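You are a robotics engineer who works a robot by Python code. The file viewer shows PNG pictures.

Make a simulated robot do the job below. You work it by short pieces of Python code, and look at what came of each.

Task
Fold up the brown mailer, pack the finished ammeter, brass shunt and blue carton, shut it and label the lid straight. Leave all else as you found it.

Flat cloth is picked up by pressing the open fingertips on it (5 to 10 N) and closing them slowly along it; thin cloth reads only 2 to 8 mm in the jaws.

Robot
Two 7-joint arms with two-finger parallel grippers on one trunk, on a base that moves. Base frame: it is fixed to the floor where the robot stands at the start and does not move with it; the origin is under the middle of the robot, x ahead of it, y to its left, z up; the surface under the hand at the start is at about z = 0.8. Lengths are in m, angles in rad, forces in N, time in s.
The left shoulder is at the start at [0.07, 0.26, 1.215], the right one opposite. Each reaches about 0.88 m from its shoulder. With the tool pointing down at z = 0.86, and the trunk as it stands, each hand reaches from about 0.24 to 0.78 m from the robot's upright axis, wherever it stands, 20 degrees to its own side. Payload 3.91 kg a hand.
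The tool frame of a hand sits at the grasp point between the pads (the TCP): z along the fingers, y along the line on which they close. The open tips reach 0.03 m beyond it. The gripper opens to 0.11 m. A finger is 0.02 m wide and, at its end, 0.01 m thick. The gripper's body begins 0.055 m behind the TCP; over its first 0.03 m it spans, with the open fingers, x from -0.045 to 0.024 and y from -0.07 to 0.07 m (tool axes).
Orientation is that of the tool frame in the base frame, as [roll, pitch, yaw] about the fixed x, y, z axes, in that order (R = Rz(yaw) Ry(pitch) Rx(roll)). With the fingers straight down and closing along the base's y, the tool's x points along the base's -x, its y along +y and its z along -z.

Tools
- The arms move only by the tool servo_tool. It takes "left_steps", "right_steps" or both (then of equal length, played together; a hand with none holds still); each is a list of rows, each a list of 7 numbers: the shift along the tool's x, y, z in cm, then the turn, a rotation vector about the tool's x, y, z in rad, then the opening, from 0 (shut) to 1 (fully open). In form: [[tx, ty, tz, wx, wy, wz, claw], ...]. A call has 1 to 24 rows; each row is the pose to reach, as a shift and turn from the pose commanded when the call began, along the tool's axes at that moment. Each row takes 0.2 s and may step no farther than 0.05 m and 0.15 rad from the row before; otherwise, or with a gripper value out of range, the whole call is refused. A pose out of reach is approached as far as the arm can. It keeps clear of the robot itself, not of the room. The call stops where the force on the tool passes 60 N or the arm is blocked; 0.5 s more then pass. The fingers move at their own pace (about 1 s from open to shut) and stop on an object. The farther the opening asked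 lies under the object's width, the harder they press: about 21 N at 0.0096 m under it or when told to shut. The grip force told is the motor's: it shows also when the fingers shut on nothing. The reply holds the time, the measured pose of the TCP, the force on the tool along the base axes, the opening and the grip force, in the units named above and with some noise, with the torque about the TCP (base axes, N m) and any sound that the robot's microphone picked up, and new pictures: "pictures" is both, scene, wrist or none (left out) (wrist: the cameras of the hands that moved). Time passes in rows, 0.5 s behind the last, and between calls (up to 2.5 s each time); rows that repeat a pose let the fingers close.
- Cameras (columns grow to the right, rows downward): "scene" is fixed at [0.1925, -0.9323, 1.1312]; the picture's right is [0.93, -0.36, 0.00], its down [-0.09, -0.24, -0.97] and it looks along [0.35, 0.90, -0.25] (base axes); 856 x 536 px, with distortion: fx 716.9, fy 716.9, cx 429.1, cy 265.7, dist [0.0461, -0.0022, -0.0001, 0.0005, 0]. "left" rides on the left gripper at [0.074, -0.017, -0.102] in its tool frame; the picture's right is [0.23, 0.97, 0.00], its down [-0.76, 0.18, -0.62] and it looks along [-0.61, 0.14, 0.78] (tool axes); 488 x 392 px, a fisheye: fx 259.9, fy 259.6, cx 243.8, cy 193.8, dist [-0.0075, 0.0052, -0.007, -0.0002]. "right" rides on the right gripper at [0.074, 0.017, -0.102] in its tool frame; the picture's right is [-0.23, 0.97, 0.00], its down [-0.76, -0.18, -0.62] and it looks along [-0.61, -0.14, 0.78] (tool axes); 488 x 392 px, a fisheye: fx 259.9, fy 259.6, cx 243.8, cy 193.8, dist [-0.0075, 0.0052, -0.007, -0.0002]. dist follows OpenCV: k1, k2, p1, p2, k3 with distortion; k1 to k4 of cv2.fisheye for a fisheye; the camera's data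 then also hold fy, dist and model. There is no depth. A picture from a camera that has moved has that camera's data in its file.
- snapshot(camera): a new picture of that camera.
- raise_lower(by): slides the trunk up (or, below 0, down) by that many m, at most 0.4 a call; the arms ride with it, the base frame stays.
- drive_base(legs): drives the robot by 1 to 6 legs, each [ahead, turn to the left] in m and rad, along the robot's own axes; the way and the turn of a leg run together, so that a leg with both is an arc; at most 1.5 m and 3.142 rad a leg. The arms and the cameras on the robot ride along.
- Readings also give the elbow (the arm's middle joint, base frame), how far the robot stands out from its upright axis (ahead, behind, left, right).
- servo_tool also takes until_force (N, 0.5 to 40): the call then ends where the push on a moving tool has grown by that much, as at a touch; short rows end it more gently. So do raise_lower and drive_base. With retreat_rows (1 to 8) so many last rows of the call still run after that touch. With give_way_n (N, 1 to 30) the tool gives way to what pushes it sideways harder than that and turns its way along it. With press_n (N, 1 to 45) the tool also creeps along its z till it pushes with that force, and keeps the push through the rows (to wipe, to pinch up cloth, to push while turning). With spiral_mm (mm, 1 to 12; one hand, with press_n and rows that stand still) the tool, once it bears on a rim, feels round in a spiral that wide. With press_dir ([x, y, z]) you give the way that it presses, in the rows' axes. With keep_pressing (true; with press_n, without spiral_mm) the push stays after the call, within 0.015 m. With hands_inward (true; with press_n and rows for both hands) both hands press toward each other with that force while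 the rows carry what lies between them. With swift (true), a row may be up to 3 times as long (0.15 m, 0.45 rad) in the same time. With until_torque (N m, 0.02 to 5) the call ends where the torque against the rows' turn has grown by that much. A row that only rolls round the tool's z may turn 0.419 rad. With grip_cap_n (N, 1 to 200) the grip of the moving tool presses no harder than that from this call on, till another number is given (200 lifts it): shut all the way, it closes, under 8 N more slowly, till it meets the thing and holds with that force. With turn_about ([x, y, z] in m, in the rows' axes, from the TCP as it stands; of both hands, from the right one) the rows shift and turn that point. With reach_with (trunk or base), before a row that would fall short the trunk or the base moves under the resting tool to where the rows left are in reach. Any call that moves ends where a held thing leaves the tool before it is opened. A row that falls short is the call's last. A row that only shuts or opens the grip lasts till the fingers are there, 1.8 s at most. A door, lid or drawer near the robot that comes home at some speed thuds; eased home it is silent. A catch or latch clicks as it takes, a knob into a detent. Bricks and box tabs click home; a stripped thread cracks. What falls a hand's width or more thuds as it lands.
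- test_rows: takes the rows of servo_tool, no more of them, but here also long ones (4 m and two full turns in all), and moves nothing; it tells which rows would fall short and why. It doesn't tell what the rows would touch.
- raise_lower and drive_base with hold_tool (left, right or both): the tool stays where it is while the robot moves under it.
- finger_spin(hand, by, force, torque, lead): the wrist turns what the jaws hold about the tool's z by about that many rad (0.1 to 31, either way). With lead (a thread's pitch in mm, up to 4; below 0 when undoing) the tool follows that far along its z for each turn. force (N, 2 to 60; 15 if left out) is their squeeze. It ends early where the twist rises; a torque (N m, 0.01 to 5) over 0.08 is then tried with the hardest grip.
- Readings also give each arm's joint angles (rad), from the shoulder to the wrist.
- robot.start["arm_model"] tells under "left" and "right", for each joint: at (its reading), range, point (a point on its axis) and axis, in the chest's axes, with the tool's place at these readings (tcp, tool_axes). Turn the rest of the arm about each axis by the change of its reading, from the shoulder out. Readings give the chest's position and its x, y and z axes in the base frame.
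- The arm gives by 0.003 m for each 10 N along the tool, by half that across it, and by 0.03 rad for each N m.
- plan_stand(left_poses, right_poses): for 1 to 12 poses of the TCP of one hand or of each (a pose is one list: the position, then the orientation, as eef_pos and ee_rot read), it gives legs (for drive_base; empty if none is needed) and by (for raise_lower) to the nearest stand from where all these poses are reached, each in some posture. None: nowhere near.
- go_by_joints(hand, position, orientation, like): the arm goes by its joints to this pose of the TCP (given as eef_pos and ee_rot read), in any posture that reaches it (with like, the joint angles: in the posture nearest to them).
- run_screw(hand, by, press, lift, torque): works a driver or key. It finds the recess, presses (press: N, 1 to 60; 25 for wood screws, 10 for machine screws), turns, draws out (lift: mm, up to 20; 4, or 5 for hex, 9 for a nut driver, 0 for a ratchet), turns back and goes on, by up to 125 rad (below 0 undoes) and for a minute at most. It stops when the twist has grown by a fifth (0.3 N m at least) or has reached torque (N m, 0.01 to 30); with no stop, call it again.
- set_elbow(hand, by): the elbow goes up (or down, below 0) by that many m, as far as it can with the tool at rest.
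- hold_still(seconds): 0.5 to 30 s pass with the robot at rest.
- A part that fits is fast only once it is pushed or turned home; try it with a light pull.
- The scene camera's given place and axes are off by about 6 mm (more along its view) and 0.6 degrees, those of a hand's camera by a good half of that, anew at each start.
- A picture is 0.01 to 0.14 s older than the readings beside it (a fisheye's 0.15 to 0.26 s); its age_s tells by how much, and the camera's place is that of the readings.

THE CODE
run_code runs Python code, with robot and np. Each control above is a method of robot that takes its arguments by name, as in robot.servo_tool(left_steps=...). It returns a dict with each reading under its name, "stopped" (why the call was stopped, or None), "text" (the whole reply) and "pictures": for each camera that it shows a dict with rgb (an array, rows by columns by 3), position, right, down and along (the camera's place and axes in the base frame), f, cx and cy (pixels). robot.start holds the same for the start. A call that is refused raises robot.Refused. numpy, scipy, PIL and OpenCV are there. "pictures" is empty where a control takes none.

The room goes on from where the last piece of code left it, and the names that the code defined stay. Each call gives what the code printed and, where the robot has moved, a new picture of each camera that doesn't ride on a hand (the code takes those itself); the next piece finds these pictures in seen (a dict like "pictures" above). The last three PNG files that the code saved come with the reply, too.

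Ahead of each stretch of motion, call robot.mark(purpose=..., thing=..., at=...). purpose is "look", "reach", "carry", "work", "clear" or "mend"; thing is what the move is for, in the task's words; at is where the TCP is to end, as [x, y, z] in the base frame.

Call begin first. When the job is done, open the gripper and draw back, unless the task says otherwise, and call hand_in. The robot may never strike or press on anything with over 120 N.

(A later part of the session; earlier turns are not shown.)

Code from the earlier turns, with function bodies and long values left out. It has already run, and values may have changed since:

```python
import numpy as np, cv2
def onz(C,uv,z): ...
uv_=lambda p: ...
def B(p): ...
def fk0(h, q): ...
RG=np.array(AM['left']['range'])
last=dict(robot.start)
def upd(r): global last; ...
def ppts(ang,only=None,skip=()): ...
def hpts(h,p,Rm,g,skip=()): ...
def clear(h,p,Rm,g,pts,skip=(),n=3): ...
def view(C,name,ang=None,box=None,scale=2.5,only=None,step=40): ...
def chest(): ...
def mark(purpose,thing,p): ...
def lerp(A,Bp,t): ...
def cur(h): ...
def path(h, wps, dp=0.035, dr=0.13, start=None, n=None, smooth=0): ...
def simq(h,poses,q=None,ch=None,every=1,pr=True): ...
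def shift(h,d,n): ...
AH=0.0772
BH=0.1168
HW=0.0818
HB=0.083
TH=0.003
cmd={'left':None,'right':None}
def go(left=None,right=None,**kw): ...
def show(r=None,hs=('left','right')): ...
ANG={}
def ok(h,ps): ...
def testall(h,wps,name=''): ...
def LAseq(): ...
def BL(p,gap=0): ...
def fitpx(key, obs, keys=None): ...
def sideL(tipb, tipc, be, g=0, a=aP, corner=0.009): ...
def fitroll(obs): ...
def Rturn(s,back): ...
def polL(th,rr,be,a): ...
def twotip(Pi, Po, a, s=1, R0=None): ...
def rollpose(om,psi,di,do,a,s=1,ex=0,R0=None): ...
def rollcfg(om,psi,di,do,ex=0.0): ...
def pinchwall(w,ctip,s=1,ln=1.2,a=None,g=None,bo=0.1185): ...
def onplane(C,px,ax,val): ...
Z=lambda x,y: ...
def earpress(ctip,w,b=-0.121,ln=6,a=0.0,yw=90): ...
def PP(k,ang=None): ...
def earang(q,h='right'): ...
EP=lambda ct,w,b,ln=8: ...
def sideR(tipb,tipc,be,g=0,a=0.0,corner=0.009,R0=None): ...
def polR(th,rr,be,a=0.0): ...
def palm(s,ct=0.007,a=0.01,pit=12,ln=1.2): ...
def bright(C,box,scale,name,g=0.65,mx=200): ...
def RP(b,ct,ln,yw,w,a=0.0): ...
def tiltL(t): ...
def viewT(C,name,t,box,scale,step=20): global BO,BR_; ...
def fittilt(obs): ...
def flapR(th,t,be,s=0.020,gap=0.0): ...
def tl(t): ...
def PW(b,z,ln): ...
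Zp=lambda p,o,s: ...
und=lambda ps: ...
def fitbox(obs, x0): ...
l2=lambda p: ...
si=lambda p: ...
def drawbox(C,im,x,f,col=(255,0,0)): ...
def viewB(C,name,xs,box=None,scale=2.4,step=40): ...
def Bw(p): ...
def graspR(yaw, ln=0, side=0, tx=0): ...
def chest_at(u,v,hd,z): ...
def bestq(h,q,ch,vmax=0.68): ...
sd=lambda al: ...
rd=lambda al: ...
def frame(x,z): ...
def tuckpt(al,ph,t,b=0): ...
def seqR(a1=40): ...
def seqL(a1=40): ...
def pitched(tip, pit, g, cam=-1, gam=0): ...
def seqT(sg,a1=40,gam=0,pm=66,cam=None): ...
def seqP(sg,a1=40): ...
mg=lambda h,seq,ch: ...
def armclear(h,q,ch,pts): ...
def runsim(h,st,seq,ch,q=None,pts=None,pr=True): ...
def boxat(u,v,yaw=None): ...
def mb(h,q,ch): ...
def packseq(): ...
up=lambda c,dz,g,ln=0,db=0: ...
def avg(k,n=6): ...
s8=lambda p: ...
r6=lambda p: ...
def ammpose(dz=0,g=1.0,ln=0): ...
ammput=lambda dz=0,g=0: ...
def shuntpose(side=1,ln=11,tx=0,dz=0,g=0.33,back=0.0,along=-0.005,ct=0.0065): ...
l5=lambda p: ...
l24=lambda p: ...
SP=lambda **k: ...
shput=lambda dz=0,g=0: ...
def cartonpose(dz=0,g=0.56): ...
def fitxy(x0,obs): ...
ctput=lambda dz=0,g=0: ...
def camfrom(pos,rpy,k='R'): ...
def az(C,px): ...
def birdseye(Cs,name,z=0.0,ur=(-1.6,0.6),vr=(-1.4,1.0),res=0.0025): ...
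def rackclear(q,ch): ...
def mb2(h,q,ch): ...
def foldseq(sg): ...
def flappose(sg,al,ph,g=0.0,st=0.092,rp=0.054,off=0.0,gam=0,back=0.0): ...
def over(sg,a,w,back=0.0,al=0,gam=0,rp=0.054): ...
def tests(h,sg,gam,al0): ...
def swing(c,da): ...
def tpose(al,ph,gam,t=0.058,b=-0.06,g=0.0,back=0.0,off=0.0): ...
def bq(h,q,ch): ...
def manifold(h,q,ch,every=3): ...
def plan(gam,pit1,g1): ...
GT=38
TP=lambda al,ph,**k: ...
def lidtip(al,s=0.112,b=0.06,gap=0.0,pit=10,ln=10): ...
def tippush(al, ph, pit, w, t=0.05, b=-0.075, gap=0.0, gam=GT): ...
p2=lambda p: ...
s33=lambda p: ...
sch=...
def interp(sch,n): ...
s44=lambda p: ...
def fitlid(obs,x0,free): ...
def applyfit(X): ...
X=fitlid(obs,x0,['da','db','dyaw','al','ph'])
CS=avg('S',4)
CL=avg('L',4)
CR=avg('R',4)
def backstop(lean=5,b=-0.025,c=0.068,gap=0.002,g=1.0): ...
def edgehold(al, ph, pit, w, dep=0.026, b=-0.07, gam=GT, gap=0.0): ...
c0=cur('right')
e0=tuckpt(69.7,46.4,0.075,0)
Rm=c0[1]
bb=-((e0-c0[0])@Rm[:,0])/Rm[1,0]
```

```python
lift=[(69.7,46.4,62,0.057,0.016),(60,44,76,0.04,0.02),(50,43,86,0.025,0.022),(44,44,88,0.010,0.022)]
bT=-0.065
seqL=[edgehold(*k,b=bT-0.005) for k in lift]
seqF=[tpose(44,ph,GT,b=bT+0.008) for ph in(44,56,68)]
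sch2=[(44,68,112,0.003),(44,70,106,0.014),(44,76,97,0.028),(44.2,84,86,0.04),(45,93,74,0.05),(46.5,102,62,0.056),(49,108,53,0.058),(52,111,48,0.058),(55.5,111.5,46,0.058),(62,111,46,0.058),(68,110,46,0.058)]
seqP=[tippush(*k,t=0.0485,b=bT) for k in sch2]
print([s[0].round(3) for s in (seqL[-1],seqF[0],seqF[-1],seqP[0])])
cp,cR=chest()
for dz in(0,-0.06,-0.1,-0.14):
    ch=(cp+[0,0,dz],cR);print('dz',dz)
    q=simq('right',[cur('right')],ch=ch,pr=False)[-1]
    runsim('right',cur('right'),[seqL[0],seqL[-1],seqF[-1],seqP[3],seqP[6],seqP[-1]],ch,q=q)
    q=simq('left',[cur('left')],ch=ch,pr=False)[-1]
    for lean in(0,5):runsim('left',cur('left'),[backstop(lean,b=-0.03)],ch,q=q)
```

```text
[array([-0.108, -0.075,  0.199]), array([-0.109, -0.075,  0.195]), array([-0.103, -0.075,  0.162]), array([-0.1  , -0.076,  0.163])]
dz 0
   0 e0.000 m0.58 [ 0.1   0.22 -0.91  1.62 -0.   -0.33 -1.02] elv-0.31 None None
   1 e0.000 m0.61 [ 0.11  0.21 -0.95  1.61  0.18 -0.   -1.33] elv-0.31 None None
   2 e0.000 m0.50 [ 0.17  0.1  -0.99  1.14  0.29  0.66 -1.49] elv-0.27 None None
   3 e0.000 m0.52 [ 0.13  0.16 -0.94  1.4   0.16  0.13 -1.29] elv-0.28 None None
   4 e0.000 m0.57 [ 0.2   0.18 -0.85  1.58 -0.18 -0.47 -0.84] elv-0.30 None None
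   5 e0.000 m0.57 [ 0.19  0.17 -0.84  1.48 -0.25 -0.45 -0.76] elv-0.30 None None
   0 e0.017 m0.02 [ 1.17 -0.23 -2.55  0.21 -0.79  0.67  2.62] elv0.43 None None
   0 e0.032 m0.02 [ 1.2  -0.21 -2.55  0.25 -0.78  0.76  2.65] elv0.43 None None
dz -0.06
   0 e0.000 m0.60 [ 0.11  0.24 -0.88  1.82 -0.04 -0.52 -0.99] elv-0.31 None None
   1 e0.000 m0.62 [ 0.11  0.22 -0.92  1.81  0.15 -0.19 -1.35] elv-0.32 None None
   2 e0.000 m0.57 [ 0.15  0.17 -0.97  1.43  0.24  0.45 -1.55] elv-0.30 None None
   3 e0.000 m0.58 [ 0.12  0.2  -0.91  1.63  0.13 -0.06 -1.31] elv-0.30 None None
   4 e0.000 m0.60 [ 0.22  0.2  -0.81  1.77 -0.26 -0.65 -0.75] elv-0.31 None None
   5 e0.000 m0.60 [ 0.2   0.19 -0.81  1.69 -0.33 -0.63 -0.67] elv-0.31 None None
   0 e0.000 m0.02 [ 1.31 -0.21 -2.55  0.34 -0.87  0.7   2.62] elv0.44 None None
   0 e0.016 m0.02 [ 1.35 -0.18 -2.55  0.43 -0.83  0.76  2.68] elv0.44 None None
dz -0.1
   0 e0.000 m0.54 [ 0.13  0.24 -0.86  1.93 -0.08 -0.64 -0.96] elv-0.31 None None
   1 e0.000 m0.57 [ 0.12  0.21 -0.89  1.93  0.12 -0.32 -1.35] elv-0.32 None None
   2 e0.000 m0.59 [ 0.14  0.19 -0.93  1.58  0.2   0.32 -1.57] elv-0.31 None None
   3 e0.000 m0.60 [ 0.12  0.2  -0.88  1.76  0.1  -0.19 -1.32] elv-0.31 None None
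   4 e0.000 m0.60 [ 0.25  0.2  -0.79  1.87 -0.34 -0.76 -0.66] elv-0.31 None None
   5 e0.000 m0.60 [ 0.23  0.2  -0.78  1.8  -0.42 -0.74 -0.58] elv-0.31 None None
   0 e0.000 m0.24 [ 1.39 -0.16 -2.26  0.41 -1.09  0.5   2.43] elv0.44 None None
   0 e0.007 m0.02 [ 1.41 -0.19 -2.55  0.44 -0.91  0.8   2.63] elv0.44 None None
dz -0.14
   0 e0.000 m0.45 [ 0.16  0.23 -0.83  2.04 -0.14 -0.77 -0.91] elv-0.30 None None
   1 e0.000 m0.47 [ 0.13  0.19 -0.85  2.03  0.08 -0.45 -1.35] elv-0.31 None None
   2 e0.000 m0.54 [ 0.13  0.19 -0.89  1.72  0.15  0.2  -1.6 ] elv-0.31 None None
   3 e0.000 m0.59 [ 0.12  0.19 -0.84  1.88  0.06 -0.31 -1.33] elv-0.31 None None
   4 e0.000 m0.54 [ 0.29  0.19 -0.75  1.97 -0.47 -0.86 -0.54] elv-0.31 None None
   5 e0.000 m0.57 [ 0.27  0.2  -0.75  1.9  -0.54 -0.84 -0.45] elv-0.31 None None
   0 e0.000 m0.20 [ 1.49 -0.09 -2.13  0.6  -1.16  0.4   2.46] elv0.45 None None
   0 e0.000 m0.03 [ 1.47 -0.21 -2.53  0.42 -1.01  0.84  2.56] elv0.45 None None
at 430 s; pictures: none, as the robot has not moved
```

```python
def elb(h,q,ch): return uv_(ch[0]+ch[1]@fk0(h,q)[2][3]).round(3)
for dz in(-0.14,-0.17,-0.2):
    ch=(cp+[0,0,dz],cR);print('dz',dz)
    q=np.array(last['right_joint angles'])
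    for d_ in np.linspace(0,dz,8): q=simq('right',[cur('right')],q=q,ch=(cp+[0,0,d_],cR),pr=False)[-1]
    st=cur('right');print('  R el',elb('right',q,ch))
    for s in [seqL[0],seqL[-1],seqF[-1],seqP[3],seqP[6],seqP[-1]]:
        q=runsim('right',st,[s],ch,q=q);st=s;print('        ',elb('right',q,ch))
    q=np.array(last['left_joint angles'])
    for d_ in np.linspace(0,dz,8): q=simq('left',[cur('left')],q=q,ch=(cp+[0,0,d_],cR),pr=False)[-1]
    print('  L',q.round(2))
    for lean in(0,3):runsim('left',cur('left'),[backstop(lean,b=-0.03,c=0.072)],ch,q=q)
for al in(40,44): 
    for lean in(0,3):print(al,lean,clear('left',*backstop(lean,b=-0.03,c=0.072),ppts({**ANG,'lid':al},only=['lid']),skip=('tip+','tip-','fin+','fin-'),n=2))
for k,s in zip(sch2,seqP):
    print(k,clear('right',*s,ppts({**ANG,'lid':k[0],'tuck':k[1]}),n=4),round(hpts('right',*s)[:,2].min(),3))
```

```text
dz -0.14
  R el [ 0.099 -0.296  0.913]
   0 e0.000 m0.45 [ 0.16  0.23 -0.83  2.04 -0.14 -0.77 -0.91] elv-0.30 None None
         [ 0.098 -0.32   0.915]
   0 e0.000 m0.47 [ 0.13  0.19 -0.85  2.03  0.08 -0.45 -1.35] elv-0.31 None None
         [ 0.088 -0.308  0.912]
   0 e0.000 m0.54 [ 0.13  0.19 -0.89  1.72  0.15  0.2  -1.6 ] elv-0.31 None None
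         [ 0.084 -0.308  0.911]
   0 e0.000 m0.59 [ 0.12  0.19 -0.84  1.88  0.06 -0.31 -1.33] elv-0.31 None None
         [ 0.083 -0.308  0.91 ]
   0 e0.000 m0.54 [ 0.29  0.19 -0.75  1.97 -0.47 -0.86 -0.54] elv-0.31 None None
         [ 0.148 -0.306  0.928]
   0 e0.000 m0.57 [ 0.27  0.2  -0.75  1.9  -0.54 -0.84 -0.45] elv-0.31 None None
         [ 0.14  -0.308  0.926]
  L [ 1.66  0.59 -1.85  1.89 -1.1  -0.11  2.82]
   0 e0.000 m0.20 [ 1.49 -0.08 -2.13  0.61 -1.17  0.39  2.46] elv0.45 None None
   0 e0.000 m0.20 [ 1.47 -0.18 -2.33  0.41 -1.15  0.65  2.43] elv0.45 None None
dz -0.17
  R el [ 0.118 -0.289  0.887]
   0 e0.000 m0.38 [ 0.18  0.21 -0.79  2.11 -0.22 -0.86 -0.85] elv-0.30 None None
         [ 0.106 -0.313  0.886]
   0 e0.000 m0.40 [ 0.14  0.16 -0.79  2.1   0.02 -0.55 -1.35] elv-0.29 None None
         [ 0.09  -0.295  0.88 ]
   0 e0.000 m0.46 [ 0.11  0.18 -0.83  1.81  0.08  0.11 -1.62] elv-0.30 None None
         [ 0.079 -0.303  0.879]
   0 e0.000 m0.55 [ 0.11  0.16 -0.79  1.96  0.01 -0.41 -1.33] elv-0.30 None None
         [ 0.081 -0.299  0.879]
   0 e0.000 m0.48 [ 0.34  0.17 -0.71  2.03 -0.61 -0.93 -0.41] elv-0.30 None None
         [ 0.163 -0.298  0.904]
   0 e0.000 m0.50 [ 0.31  0.18 -0.71  1.97 -0.67 -0.91 -0.32] elv-0.30 None None
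         [ 0.153 -0.302  0.9  ]
  L [ 1.71  0.6  -1.82  1.91 -1.15 -0.06  2.85]
   0 e0.000 m0.17 [ 1.56 -0.05 -2.09  0.7  -1.21  0.38  2.49] elv0.45 None None
   0 e0.000 m0.17 [ 1.53 -0.14 -2.23  0.51 -1.22  0.58  2.42] elv0.45 None None
dz -0.2
  R el [ 0.153 -0.274  0.868]
   0 e0.000 m0.32 [ 0.19  0.15 -0.7   2.17 -0.38 -0.96 -0.77] elv-0.28 None None
         [ 0.11  -0.294  0.855]
   0 e0.000 m0.33 [ 0.12  0.07 -0.68  2.16 -0.11 -0.65 -1.35] elv-0.27 None None
         [ 0.082 -0.267  0.848]
   0 e0.000 m0.39 [ 0.07  0.12 -0.7   1.89 -0.05  0.01 -1.66] elv-0.27 None None
         [ 0.064 -0.284  0.845]
   0 e0.000 m0.48 [ 0.08  0.09 -0.67  2.03 -0.12 -0.51 -1.35] elv-0.27 None None
         [ 0.07  -0.275  0.846]
   0 e0.000 m0.42 [ 0.37  0.12 -0.62  2.08 -0.84 -1.   -0.24] elv-0.27 None None
         [ 0.176 -0.279  0.878]
   0 e0.000 m0.45 [ 0.34  0.13 -0.63  2.02 -0.89 -0.98 -0.17] elv-0.28 None None
         [ 0.164 -0.284  0.873]
  L [ 1.77  0.6  -1.79  1.93 -1.19 -0.01  2.87]
   0 e0.000 m0.15 [ 1.61 -0.03 -2.07  0.75 -1.24  0.39  2.51] elv0.45 None None
   0 e0.000 m0.15 [ 1.6  -0.11 -2.19  0.59 -1.26  0.56  2.43] elv0.45 None None
40 0 [(0.0041, 'cam', 'lid'), (0.0369, 'body', 'lid')]
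40 3 [(0.0122, 'cam', 'lid'), (0.0407, 'body', 'lid')]
44 0 [(0.0141, 'cam', 'lid'), (0.0411, 'body', 'lid')]
44 3 [(0.0222, 'cam', 'lid'), (0.0448, 'body', 'lid')]
(44, 68, 112, 0.003) [(-0.0002, 'fin-', 'tuck'), (-0.0002, 'tip-', 'tuck'), (0.0001, 'tip+', 'tuck'), (0.0002, 'fin+', 'tuck')] 0.044
(44, 70, 106, 0.014) [(0.0004, 'tip-', 'tuck'), (0.0031, 'fin-', 'tuck'), (0.0076, 'fin+', 'tuck'), (0.0076, 'tip+', 'tuck')] 0.059
(44, 76, 97, 0.028) [(0.0005, 'tip-', 'tuck'), (0.0091, 'fin-', 'tuck'), (0.0151, 'fin+', 'tuck'), (0.0151, 'tip+', 'tuck')] 0.07
(44.2, 84, 86, 0.04) [(0.0005, 'tip-', 'tuck'), (0.0154, 'fin-', 'tuck'), (0.02, 'tip+', 'tuck'), (0.0206, 'fin+', 'tuck')] 0.078
(45, 93, 74, 0.05) [(0.0005, 'tip-', 'tuck'), (0.0131, 'tip+', 'front'), (0.0207, 'fin-', 'tuck'), (0.0245, 'tip+', 'tuck')] 0.08
(46.5, 102, 62, 0.056) [(0.0004, 'tip-', 'tuck'), (0.0111, 'tip+', 'front'), (0.0232, 'fin-', 'tuck'), (0.0285, 'tip+', 'tuck')] 0.088
(49, 108, 53, 0.058) [(-0.0004, 'tip-', 'tuck'), (0.0154, 'tip+', 'front'), (0.0194, 'fin-', 'tuck'), (0.0329, 'tip+', 'tuck')] 0.085
(52, 111, 48, 0.058) [(-0.0002, 'tip-', 'tuck'), (0.0167, 'fin-', 'tuck'), (0.019, 'tip+', 'front'), (0.0291, 'fin-', 'lid')] 0.081
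(55.5, 111.5, 46, 0.058) [(-0.0002, 'tip-', 'tuck'), (0.015, 'fin-', 'tuck'), (0.0229, 'tip+', 'front'), (0.027, 'fin-', 'lid')] 0.074
(62, 111, 46, 0.058) [(-0.0004, 'tip-', 'tuck'), (0.0132, 'fin-', 'tuck'), (0.025, 'fin-', 'lid'), (0.0251, 'tip-', 'front')] 0.059
(68, 110, 46, 0.058) [(-0.0005, 'tip-', 'tuck'), (0.0107, 'tip-', 'front'), (0.0117, 'fin-', 'tuck'), (0.0231, 'fin-', 'lid')] 0.044
at 430 s; pictures: none, as the robot has not moved
```

```python
qB=backstop(1.5,b=-0.03,c=0.070,gap=0.003)
mark('reach','back wall of the mailer (backstop for the tuck)',qB[0])
r=upd(robot.raise_lower(by=-0.14,hold_tool='both'));cmd['left']=cmd['right']=None
show(r)
c=cur('left')
wp=[(np.array([0.03,0.01,0.165]),lerp(c,qB,0.55)[1],0.6),(qB[0]+[0.006,0,0.038],qB[1],1.0),(qB[0]+[0.004,0,0.012],qB[1],1.0)]
ps=path('left',wp,dp=0.025,smooth=1)
P0=ppts(ANG,only=['lid','tuck','back','oL','oR','sL','sR'])
print(len(ps),[clear('left',*p,P0,n=1)[0] for p in ps]);print(ok('left',ps+[qB]))
```

```text
> stops so far: 2, the hardest at 108 N
l p [-0.0306  0.0507  0.186 ] z [ 0.152 -0.199 -0.968] x [-0.98  0.11 -0.18] F [0.4 0.2 0.6] M [ 0.03 -0.   -0.02] w 0.0004 g 9.0 
   q [ 1.66  0.59 -1.86  1.89 -1.09 -0.12  2.83] el [0.3  0.47 1.3 ]
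r p [-0.137 -0.081  0.125] z [ 0.65   0.533 -0.542] x [ 0.33 -0.84 -0.43] F [-0.6  0.5  0.4] M [-0.   -0.04 -0.02] w 0.0569 g 0.5 
   q [ 0.16  0.16 -0.78  2.08 -0.29 -1.05 -0.6 ] el [ 0.1  -0.3   0.91]
t 432.3 chest z 1.283
8 [(0.0235, 'tip+', 'lid'), (0.0233, 'tip+', 'lid'), (0.0232, 'tip+', 'lid'), (0.0233, 'tip+', 'lid'), (0.0234, 'tip+', 'lid'), (0.0237, 'tip+', 'lid'), (0.0187, 'tip+', 'back'), (0.0069, 'tip+', 'back')]
True
at 432 s; pictures: scene
```

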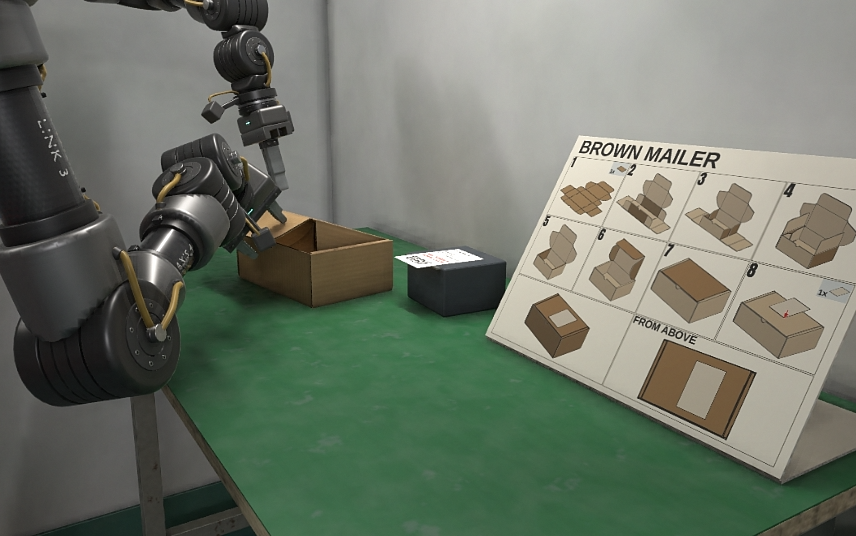

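```python
wp=[(np.array([0.03,0.01,0.165]),lerp(c,qB,0.55)[1],0.6),(qB[0]+[0.008,0,0.038],qB[1],1.0),(qB[0]+[0.004,0,0.0],qB[1],1.0)]
ps=path('left',wp,dp=0.022,smooth=1)
if ok('left',ps):
    r=go(left=ps+[ps[-1]]);show(r)
    CS=avg('S',4);CL=avg('L',4);CR=avg('R',4)
    view(CS,'s.png',ANG,(230,130,470,310),4.4,only=['lid','tuck','oR','front','back'])
    view(CR,'r.png',ANG,(60,0,380,260),3.2,only=['lid','tuck','oR','front','dR'])
    view(CL,'l.png',ANG,None,2.2,only=['lid','tuck','back'])
```

```text
> stops so far: 2, the hardest at 108 N
l p [ 0.0967 -0.0281  0.0989] z [-0.03   0.006 -1.   ] x [-1.    0.    0.03] F [ 0.2 -0.5  0.3] M [ 0.02 -0.03  0.02] w 0.1094 g 0.1 
   q [ 1.47 -0.16 -2.28  0.46 -1.15  0.57  2.43] el [0.35 0.2  1.23]
r p [-0.1368 -0.0805  0.1246] z [ 0.648  0.533 -0.545] x [ 0.33 -0.84 -0.43] F [-0.6 -0.6  1.1] M [ 0.01 -0.01 -0.01] w 0.057 g 0.5 
   q [ 0.17  0.16 -0.78  2.08 -0.3  -1.06 -0.59] el [ 0.1  -0.3   0.91]
t 434.5 chest z 1.2816
at 435 s; pictures: scene, s.png, r.png, l.png
```

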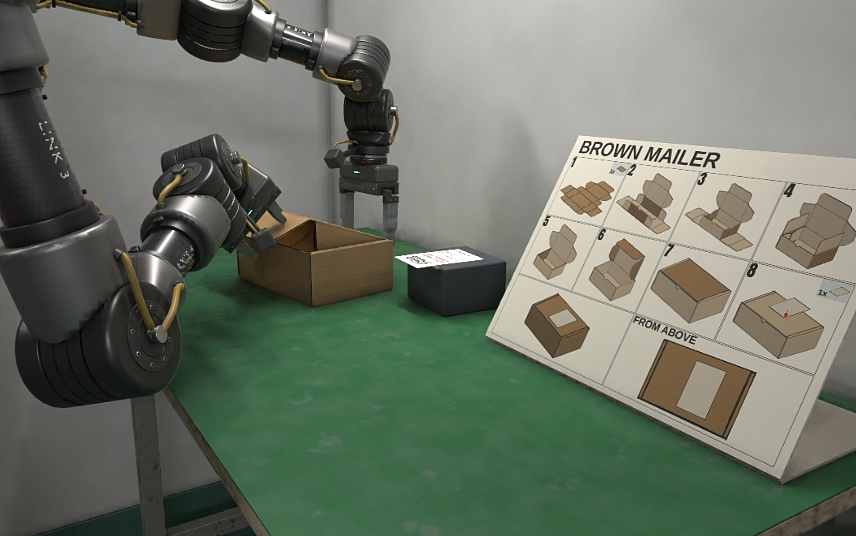

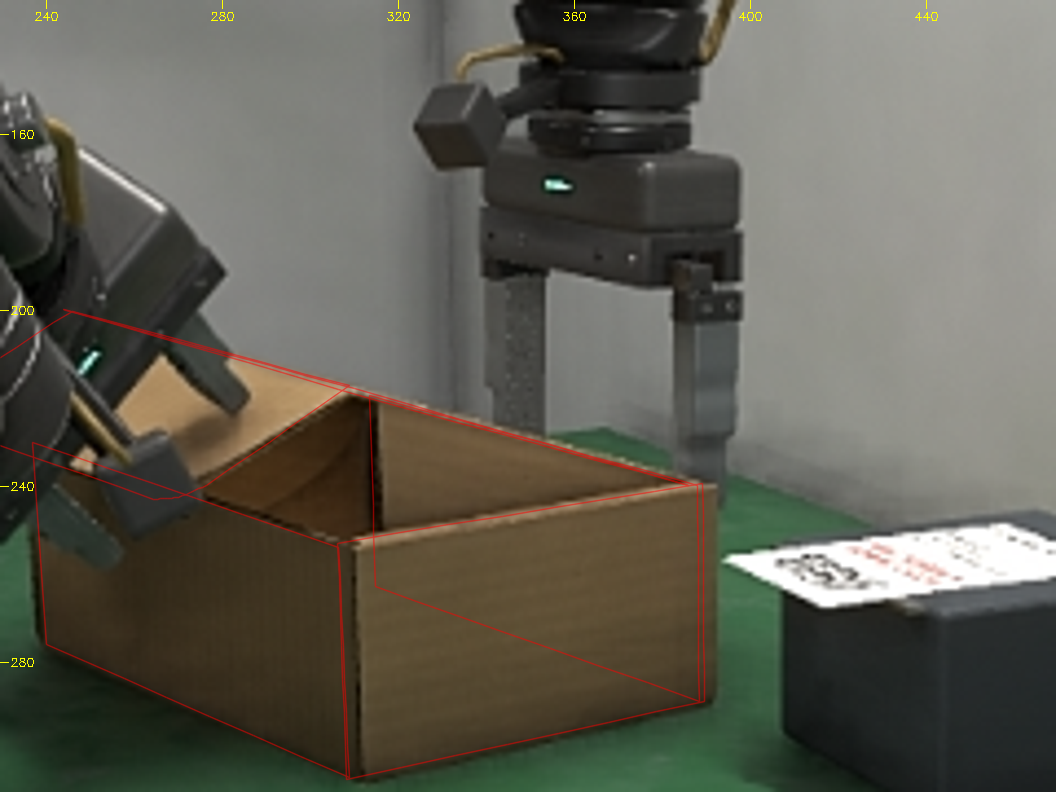

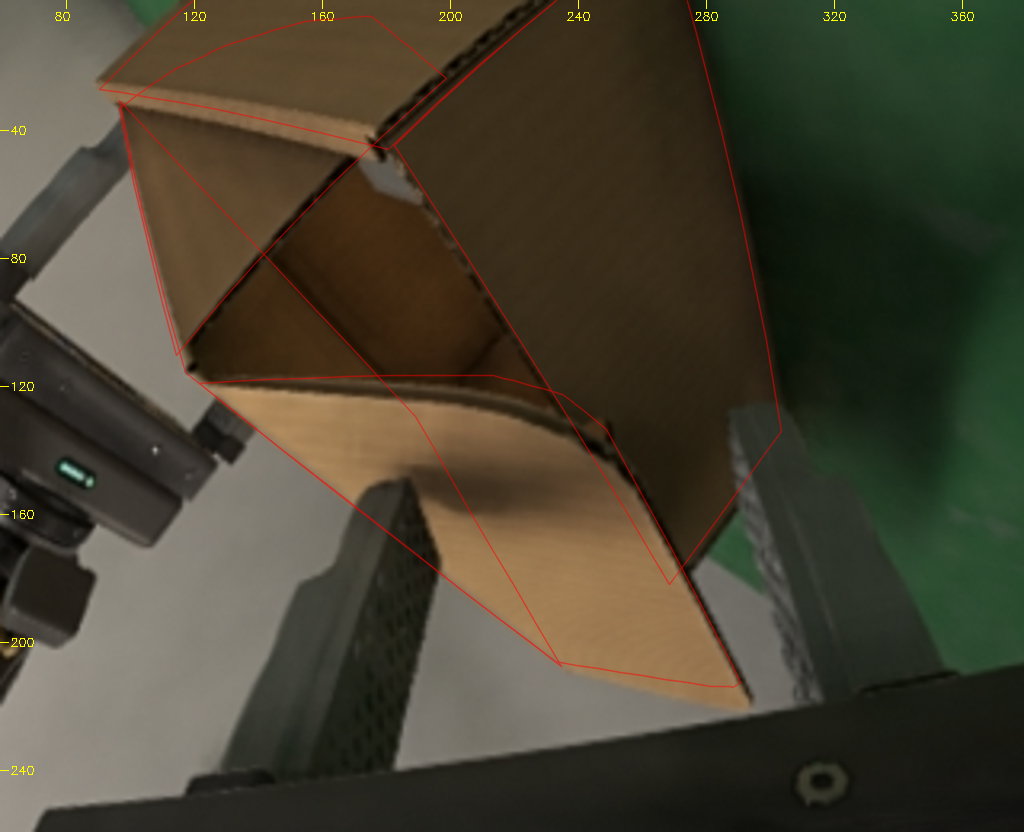

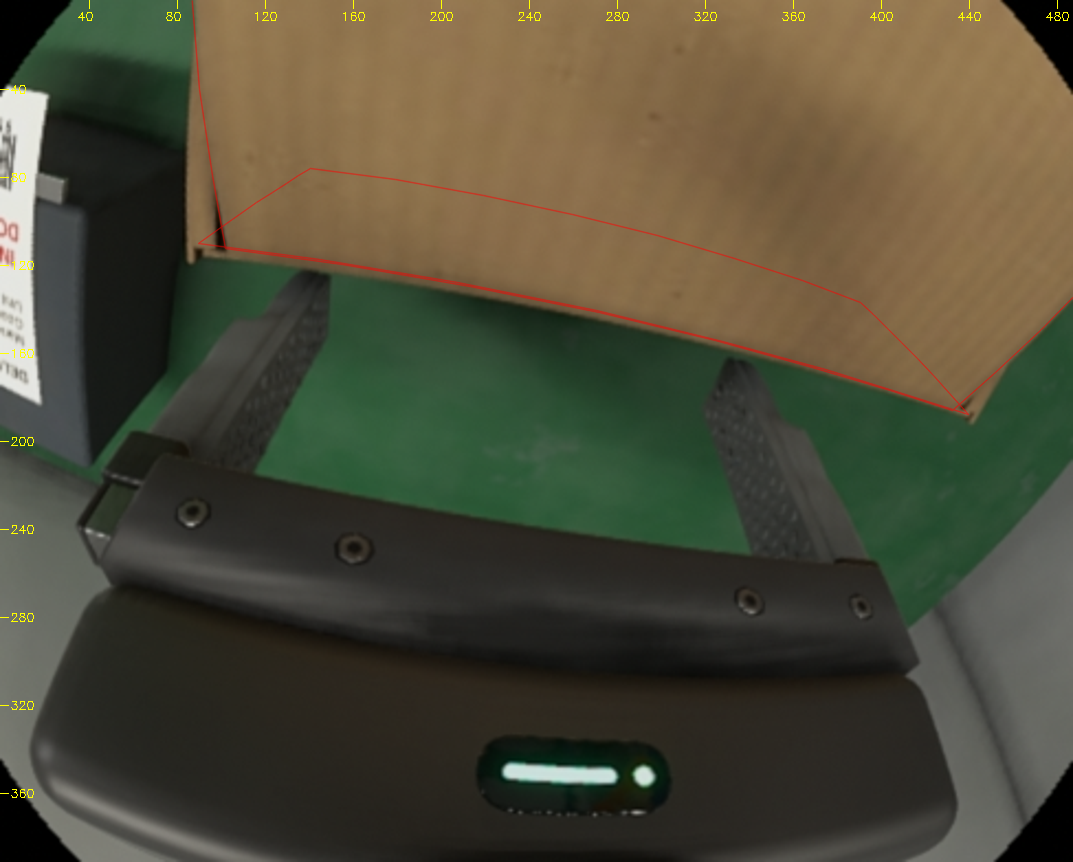

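```python
view(CL,'l.png',None,(80,90,240,170),6.5,step=20);view(CL,'l2.png',None,(290,130,450,210),6.5,step=20)
for px in[(110,115.5),(150,122),(240,139),(330,160),(420,183)]: print(px,B(onz(CL,px,0.885)).round(4))
# check the lift path against the tuck following the lower pad
ks=[(69,45,62,0.057,0.016),(64.5,44,69,0.049,0.018),(60,44,76,0.04,0.02),(55,43,81,0.032,0.021),(50,43,86,0.025,0.022),(44,44,88,0.012,0.022)]
seqL=[edgehold(*k,b=bT-0.005) for k in ks]
for k,s in zip(ks,seqL): print(k,s[0].round(3),clear('right',*s,ppts({**ANG,'lid':k[0],'tuck':k[1]}),n=4),round(hpts('right',*s)[:,2].min(),3))
for t in(0.25,0.5,0.75):
    s=lerp(cur('right'),seqL[0],t);print(t,clear('right',*s,ppts({**ANG,'lid':69,'tuck':45}),n=3))
```

```text
(110, 115.5) [ 0.0773 -0.1011  0.085 ]
(150, 122) [ 0.0779 -0.0784  0.085 ]
(240, 139) [ 0.0784 -0.0317  0.085 ]
(330, 160) [0.0786 0.0189 0.085 ]
(420, 183) [0.0768 0.0914 0.085 ]
(69, 45, 62, 0.057, 0.016) [-0.128 -0.079  0.137] [(0.0006, 'tip+', 'tuck'), (0.0033, 'fin+', 'tuck'), (0.0179, 'tip-', 'tuck'), (0.0261, 'tip-', 'lid')] 0.088
(64.5, 44, 69, 0.049, 0.018) [-0.13  -0.077  0.15 ] [(0.0005, 'tip+', 'tuck'), (0.0022, 'fin+', 'tuck'), (0.022, 'tip-', 'tuck'), (0.0362, 'tip-', 'lid')] 0.095
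(60, 44, 76, 0.04, 0.02) [-0.129 -0.076  0.161] [(0.0005, 'tip+', 'tuck'), (0.0016, 'fin+', 'tuck'), (0.0221, 'tip-', 'tuck'), (0.0328, 'fin-', 'tuck')] 0.1
(55, 43, 81, 0.032, 0.021) [-0.125 -0.076  0.176] [(0.0004, 'tip+', 'tuck'), (0.0009, 'fin+', 'tuck'), (0.021, 'tip-', 'tuck'), (0.0275, 'fin-', 'tuck')] 0.111
(50, 43, 86, 0.025, 0.022) [-0.118 -0.075  0.188] [(0.0004, 'fin+', 'tuck'), (0.0004, 'tip+', 'tuck'), (0.0188, 'tip-', 'tuck'), (0.0215, 'fin-', 'tuck')] 0.121
(44, 44, 88, 0.012, 0.022) [-0.108 -0.075  0.2  ] [(0.0003, 'tip+', 'tuck'), (0.0004, 'fin+', 'tuck'), (0.0087, 'fin-', 'tuck'), (0.0087, 'tip-', 'tuck')] 0.131
0.25 [(0.0038, 'tip-', 'tuck'), (0.0131, 'tip+', 'tuck'), (0.0177, 'fin+', 'tuck')]
0.5 [(0.0086, 'tip-', 'tuck'), (0.009, 'tip+', 'tuck'), (0.0129, 'fin+', 'tuck')]
0.75 [(0.0047, 'tip+', 'tuck'), (0.008, 'fin+', 'tuck'), (0.0131, 'tip-', 'tuck')]
at 435 s; pictures: l.png, l2.png
```

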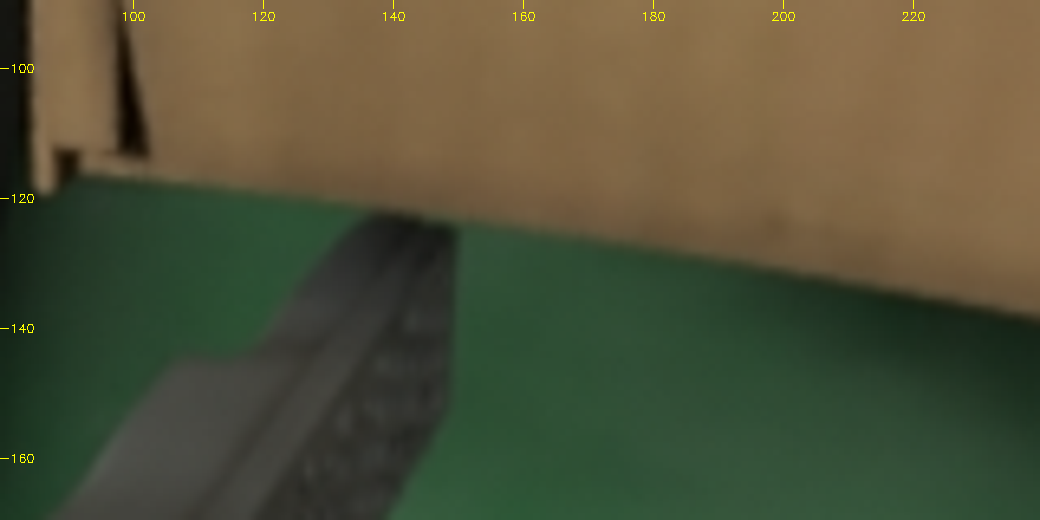

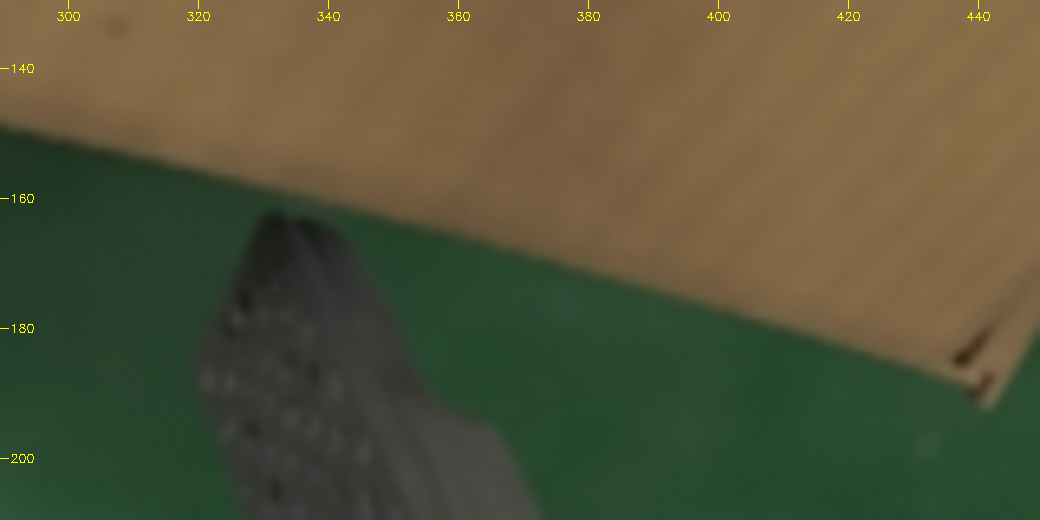

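```python
mark('work','tuck flap of the mailer lid',seqL[-1][0])
pr=path('right',seqL,dp=0.012,dr=0.09);pl=shift('left',[-0.0068,-0.001,0.0005],3)
print(len(pr))
if ok('right',pr) and ok('left',pl):
    r=go(left=pl,right=pr+[pr[-1]]);show(r)
    ANG.update(lid=44,tuck=44)
    CS=avg('S',4);CL=avg('L',4);CR=avg('R',4)
    view(CS,'s.png',ANG,(180,120,420,310),4.4,only=['lid','tuck','oR','front','back'])
    view(CR,'r.png',ANG,(40,0,400,260),2.9,only=['lid','tuck','oR','front','dR'])
    view(CL,'l.png',ANG,None,2.2,only=['lid','tuck','back'])
```

```text
10
  > stops so far: 2, the hardest at 108 N
l p [ 0.0906 -0.0308  0.0988] z [-0.028  0.005 -1.   ] x [-1.    0.    0.03] F [-0.3  0.2  0.1] M [ 0.    0.03 -0.03] w 0.1094 g 0.0 
   q [ 1.48 -0.12 -2.18  0.54 -1.18  0.47  2.44] el [0.35 0.21 1.23]
r p [-0.1081 -0.075   0.1994] z [ 0.787  0.617 -0.027] x [ 0.62 -0.79 -0.02] F [ 0.2 -0.5 -0.8] M [0.   0.03 0.02] w 0.0125 g 0.1 
   q [ 0.13  0.19 -0.85  2.04  0.08 -0.45 -1.36] el [ 0.09 -0.3   0.91]
t 436.9 chest z 1.2815
at 437 s; pictures: scene, s.png, r.png, l.png
```

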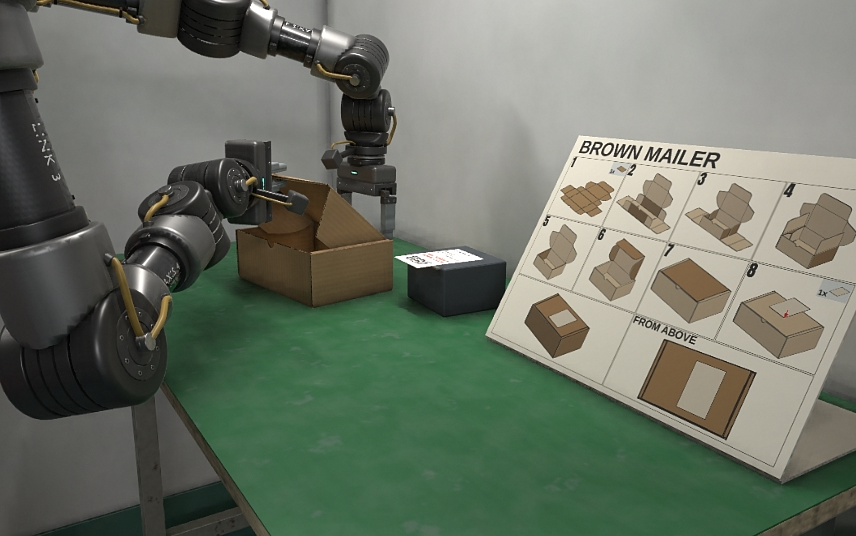

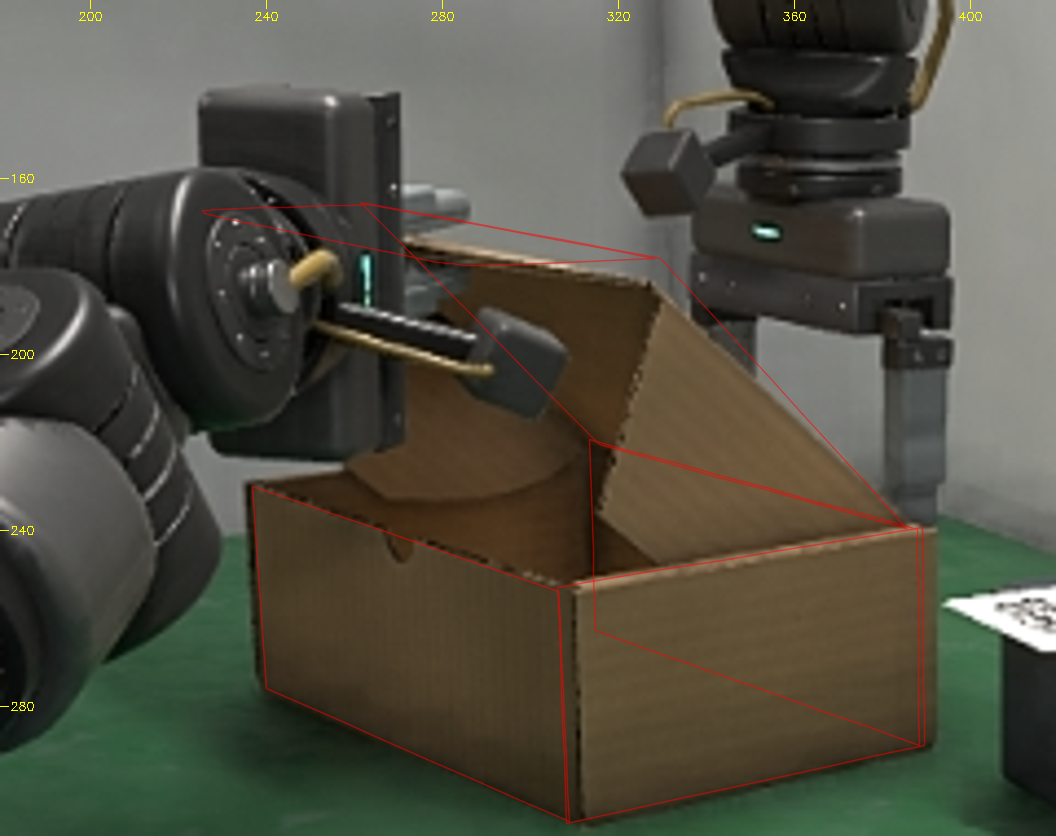

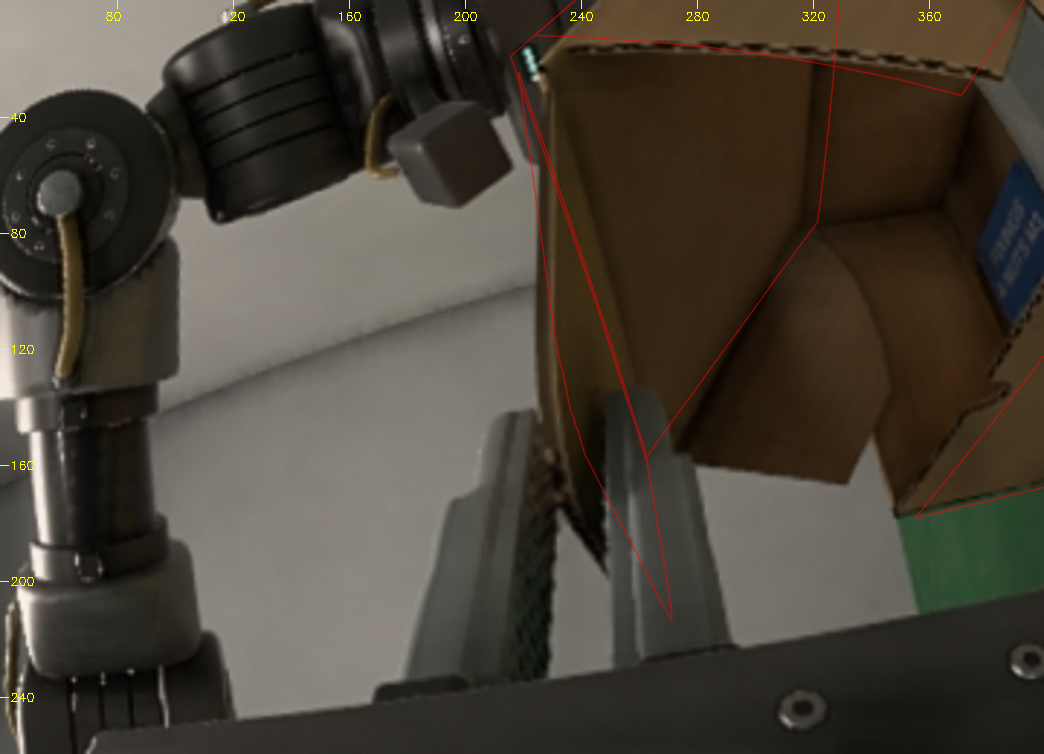

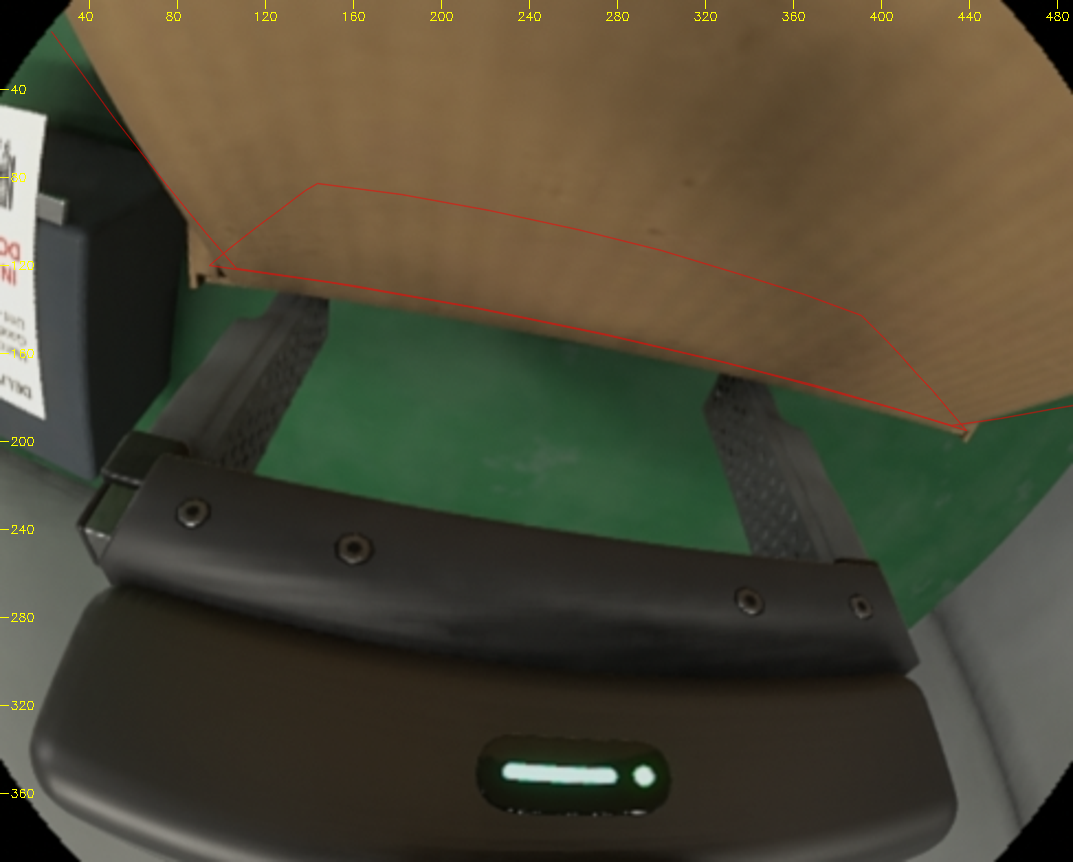

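```python
print(X)
for al,ph in((47,34),):
    A_={**ANG,'lid':al,'tuck':ph}
    view(CS,'s.png',A_,(240,150,400,260),6.6,only=['lid','tuck','dR','dL'],step=20)
    view(CR,'r.png',A_,(190,0,410,220),4.6,only=['lid','tuck','dL','dR','front'],step=20)
view(bright(CR,0,0,0),'r2.png',None,(190,0,410,220),4.6,step=20)
```

```text
{'da': np.float64(0.022657015618171444), 'db': np.float64(0.009878708955170065), 'dyaw': np.float64(8.032370688526798), 'al': np.float64(69.74596996012775), 'ph': np.float64(46.3875581851956), 'LD': 0.15, 'lw': 0.107, 'hc': 0.0845, 'bw': 0.1205, 'bd': 0.078}
at 437 s; pictures: s.png, r.png, r2.png
```

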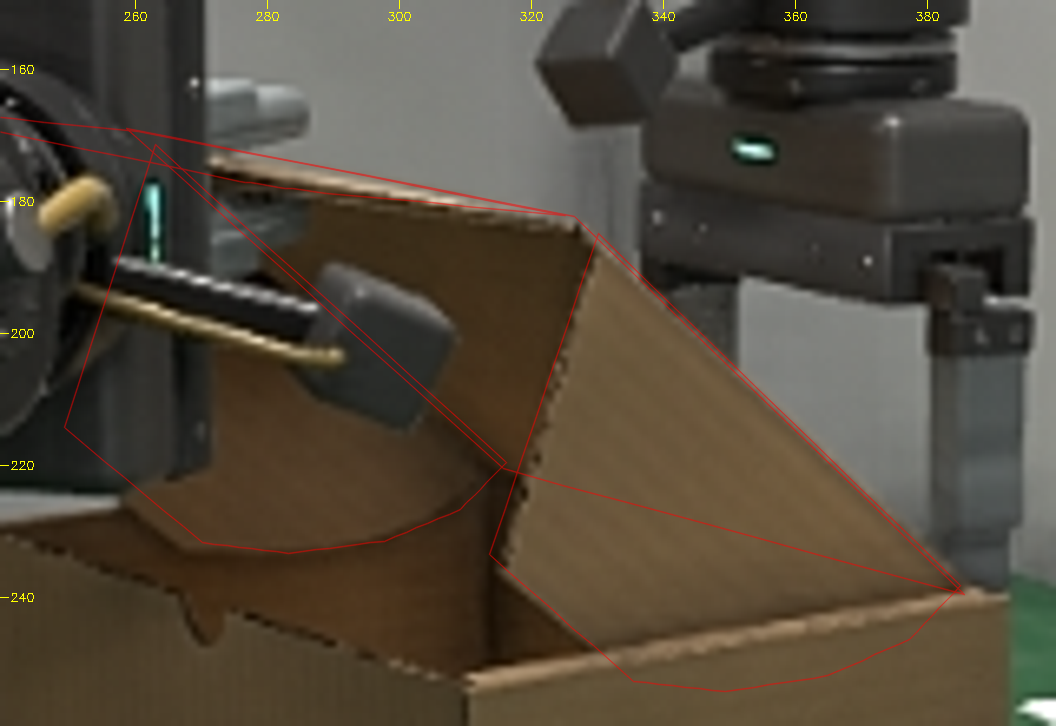

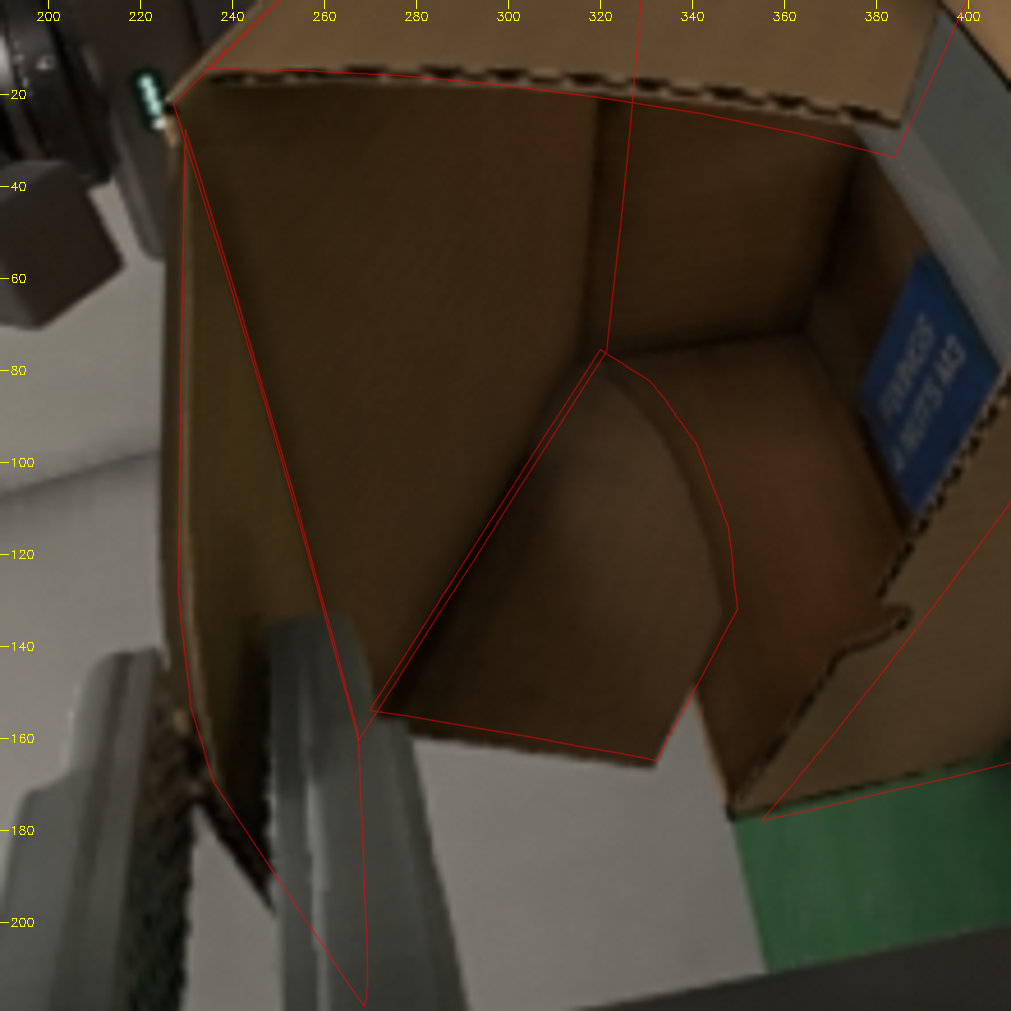

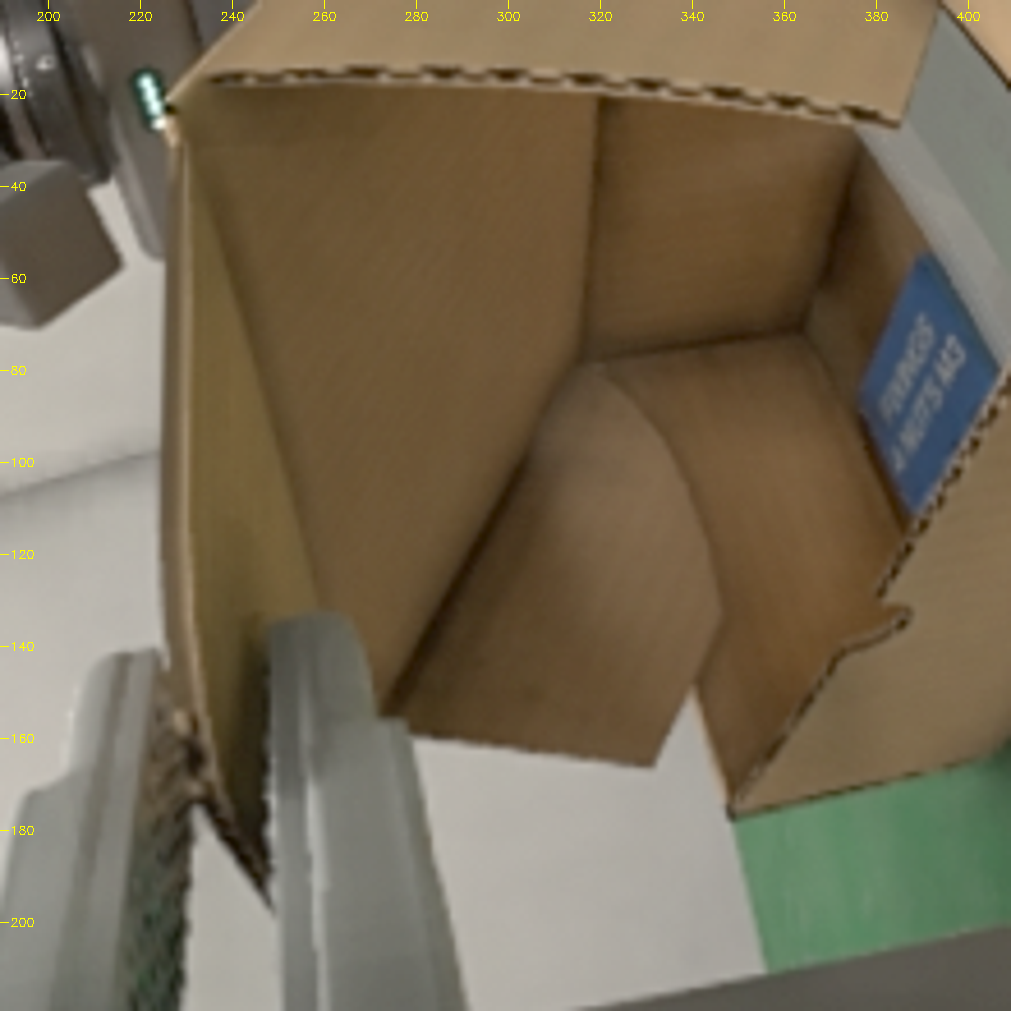

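```python
view(CL,'l.png',None,(70,90,150,150),12,step=10);view(CL,'l2.png',None,(400,170,470,220),12,step=10)
obs=[(CR,('lid',None,0,-1),(226,22)),(CR,('box',-1,1,0.086),(348,177.5)),(CR,('box',-0.98,0,0.083),(376,135)),(CR,('box',0.97,0.913,0.083),(316,77)),
(CS,('box',-1,-1,0.086),(310.5,252)),(CS,('box',1,-1,0.086),(392,240)),(CS,('lid',None,0,-1),(327,184)),(CS,('box',-0.98,0,0.083),(270.5,241.5)),(CS,('box',-1,1,0.086),(235.5,228.5)),
(CL,('box',1,-1,0.086),(86,131)),(CL,('box',1,1,0.086),(440,199.5))]
X0={**X,'da':0,'db':0,'dyaw':0,'al':47,'ph':34}
X1=fitlid(obs,X0,['da','db','dyaw','al'])
X2=fitlid(obs,X0,['da','db','dyaw','al','bd','bw','LD'])
print(HW,HB,AH,BH,TH)
```

```text
{'da': 0.0043, 'db': 0.0021, 'dyaw': -0.0283, 'al': 47.4673, 'ph': 34.0, 'LD': 0.15, 'lw': 0.107, 'hc': 0.0845, 'bw': 0.1205, 'bd': 0.078} [ 1.1 -1.   3.   0.5  7.1  1.9  4.4 -1.  -1.1  0.3  0.7 -1.4  0.7 -2.1
  0.4 -0.8  0.6 -1.   1.2 -0.2  0.8  5.3]
{'da': 0.0049, 'db': 0.0022, 'dyaw': 0.1081, 'al': 47.4153, 'ph': 34.0, 'LD': 0.1502, 'lw': 0.107, 'hc': 0.0845, 'bw': 0.1208, 'bd': 0.0765} [ 0.8  0.   2.6 -0.8  6.3 -0.3  4.6 -0.1  0.4  0.1  0.4 -1.3  0.2 -2.3
  1.6 -1.   1.5 -1.1  1.1 -1.3  2.1  4.1]
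0.0818 0.083 0.0772 0.1168 0.003
at 437 s; pictures: l.png, l2.png
```

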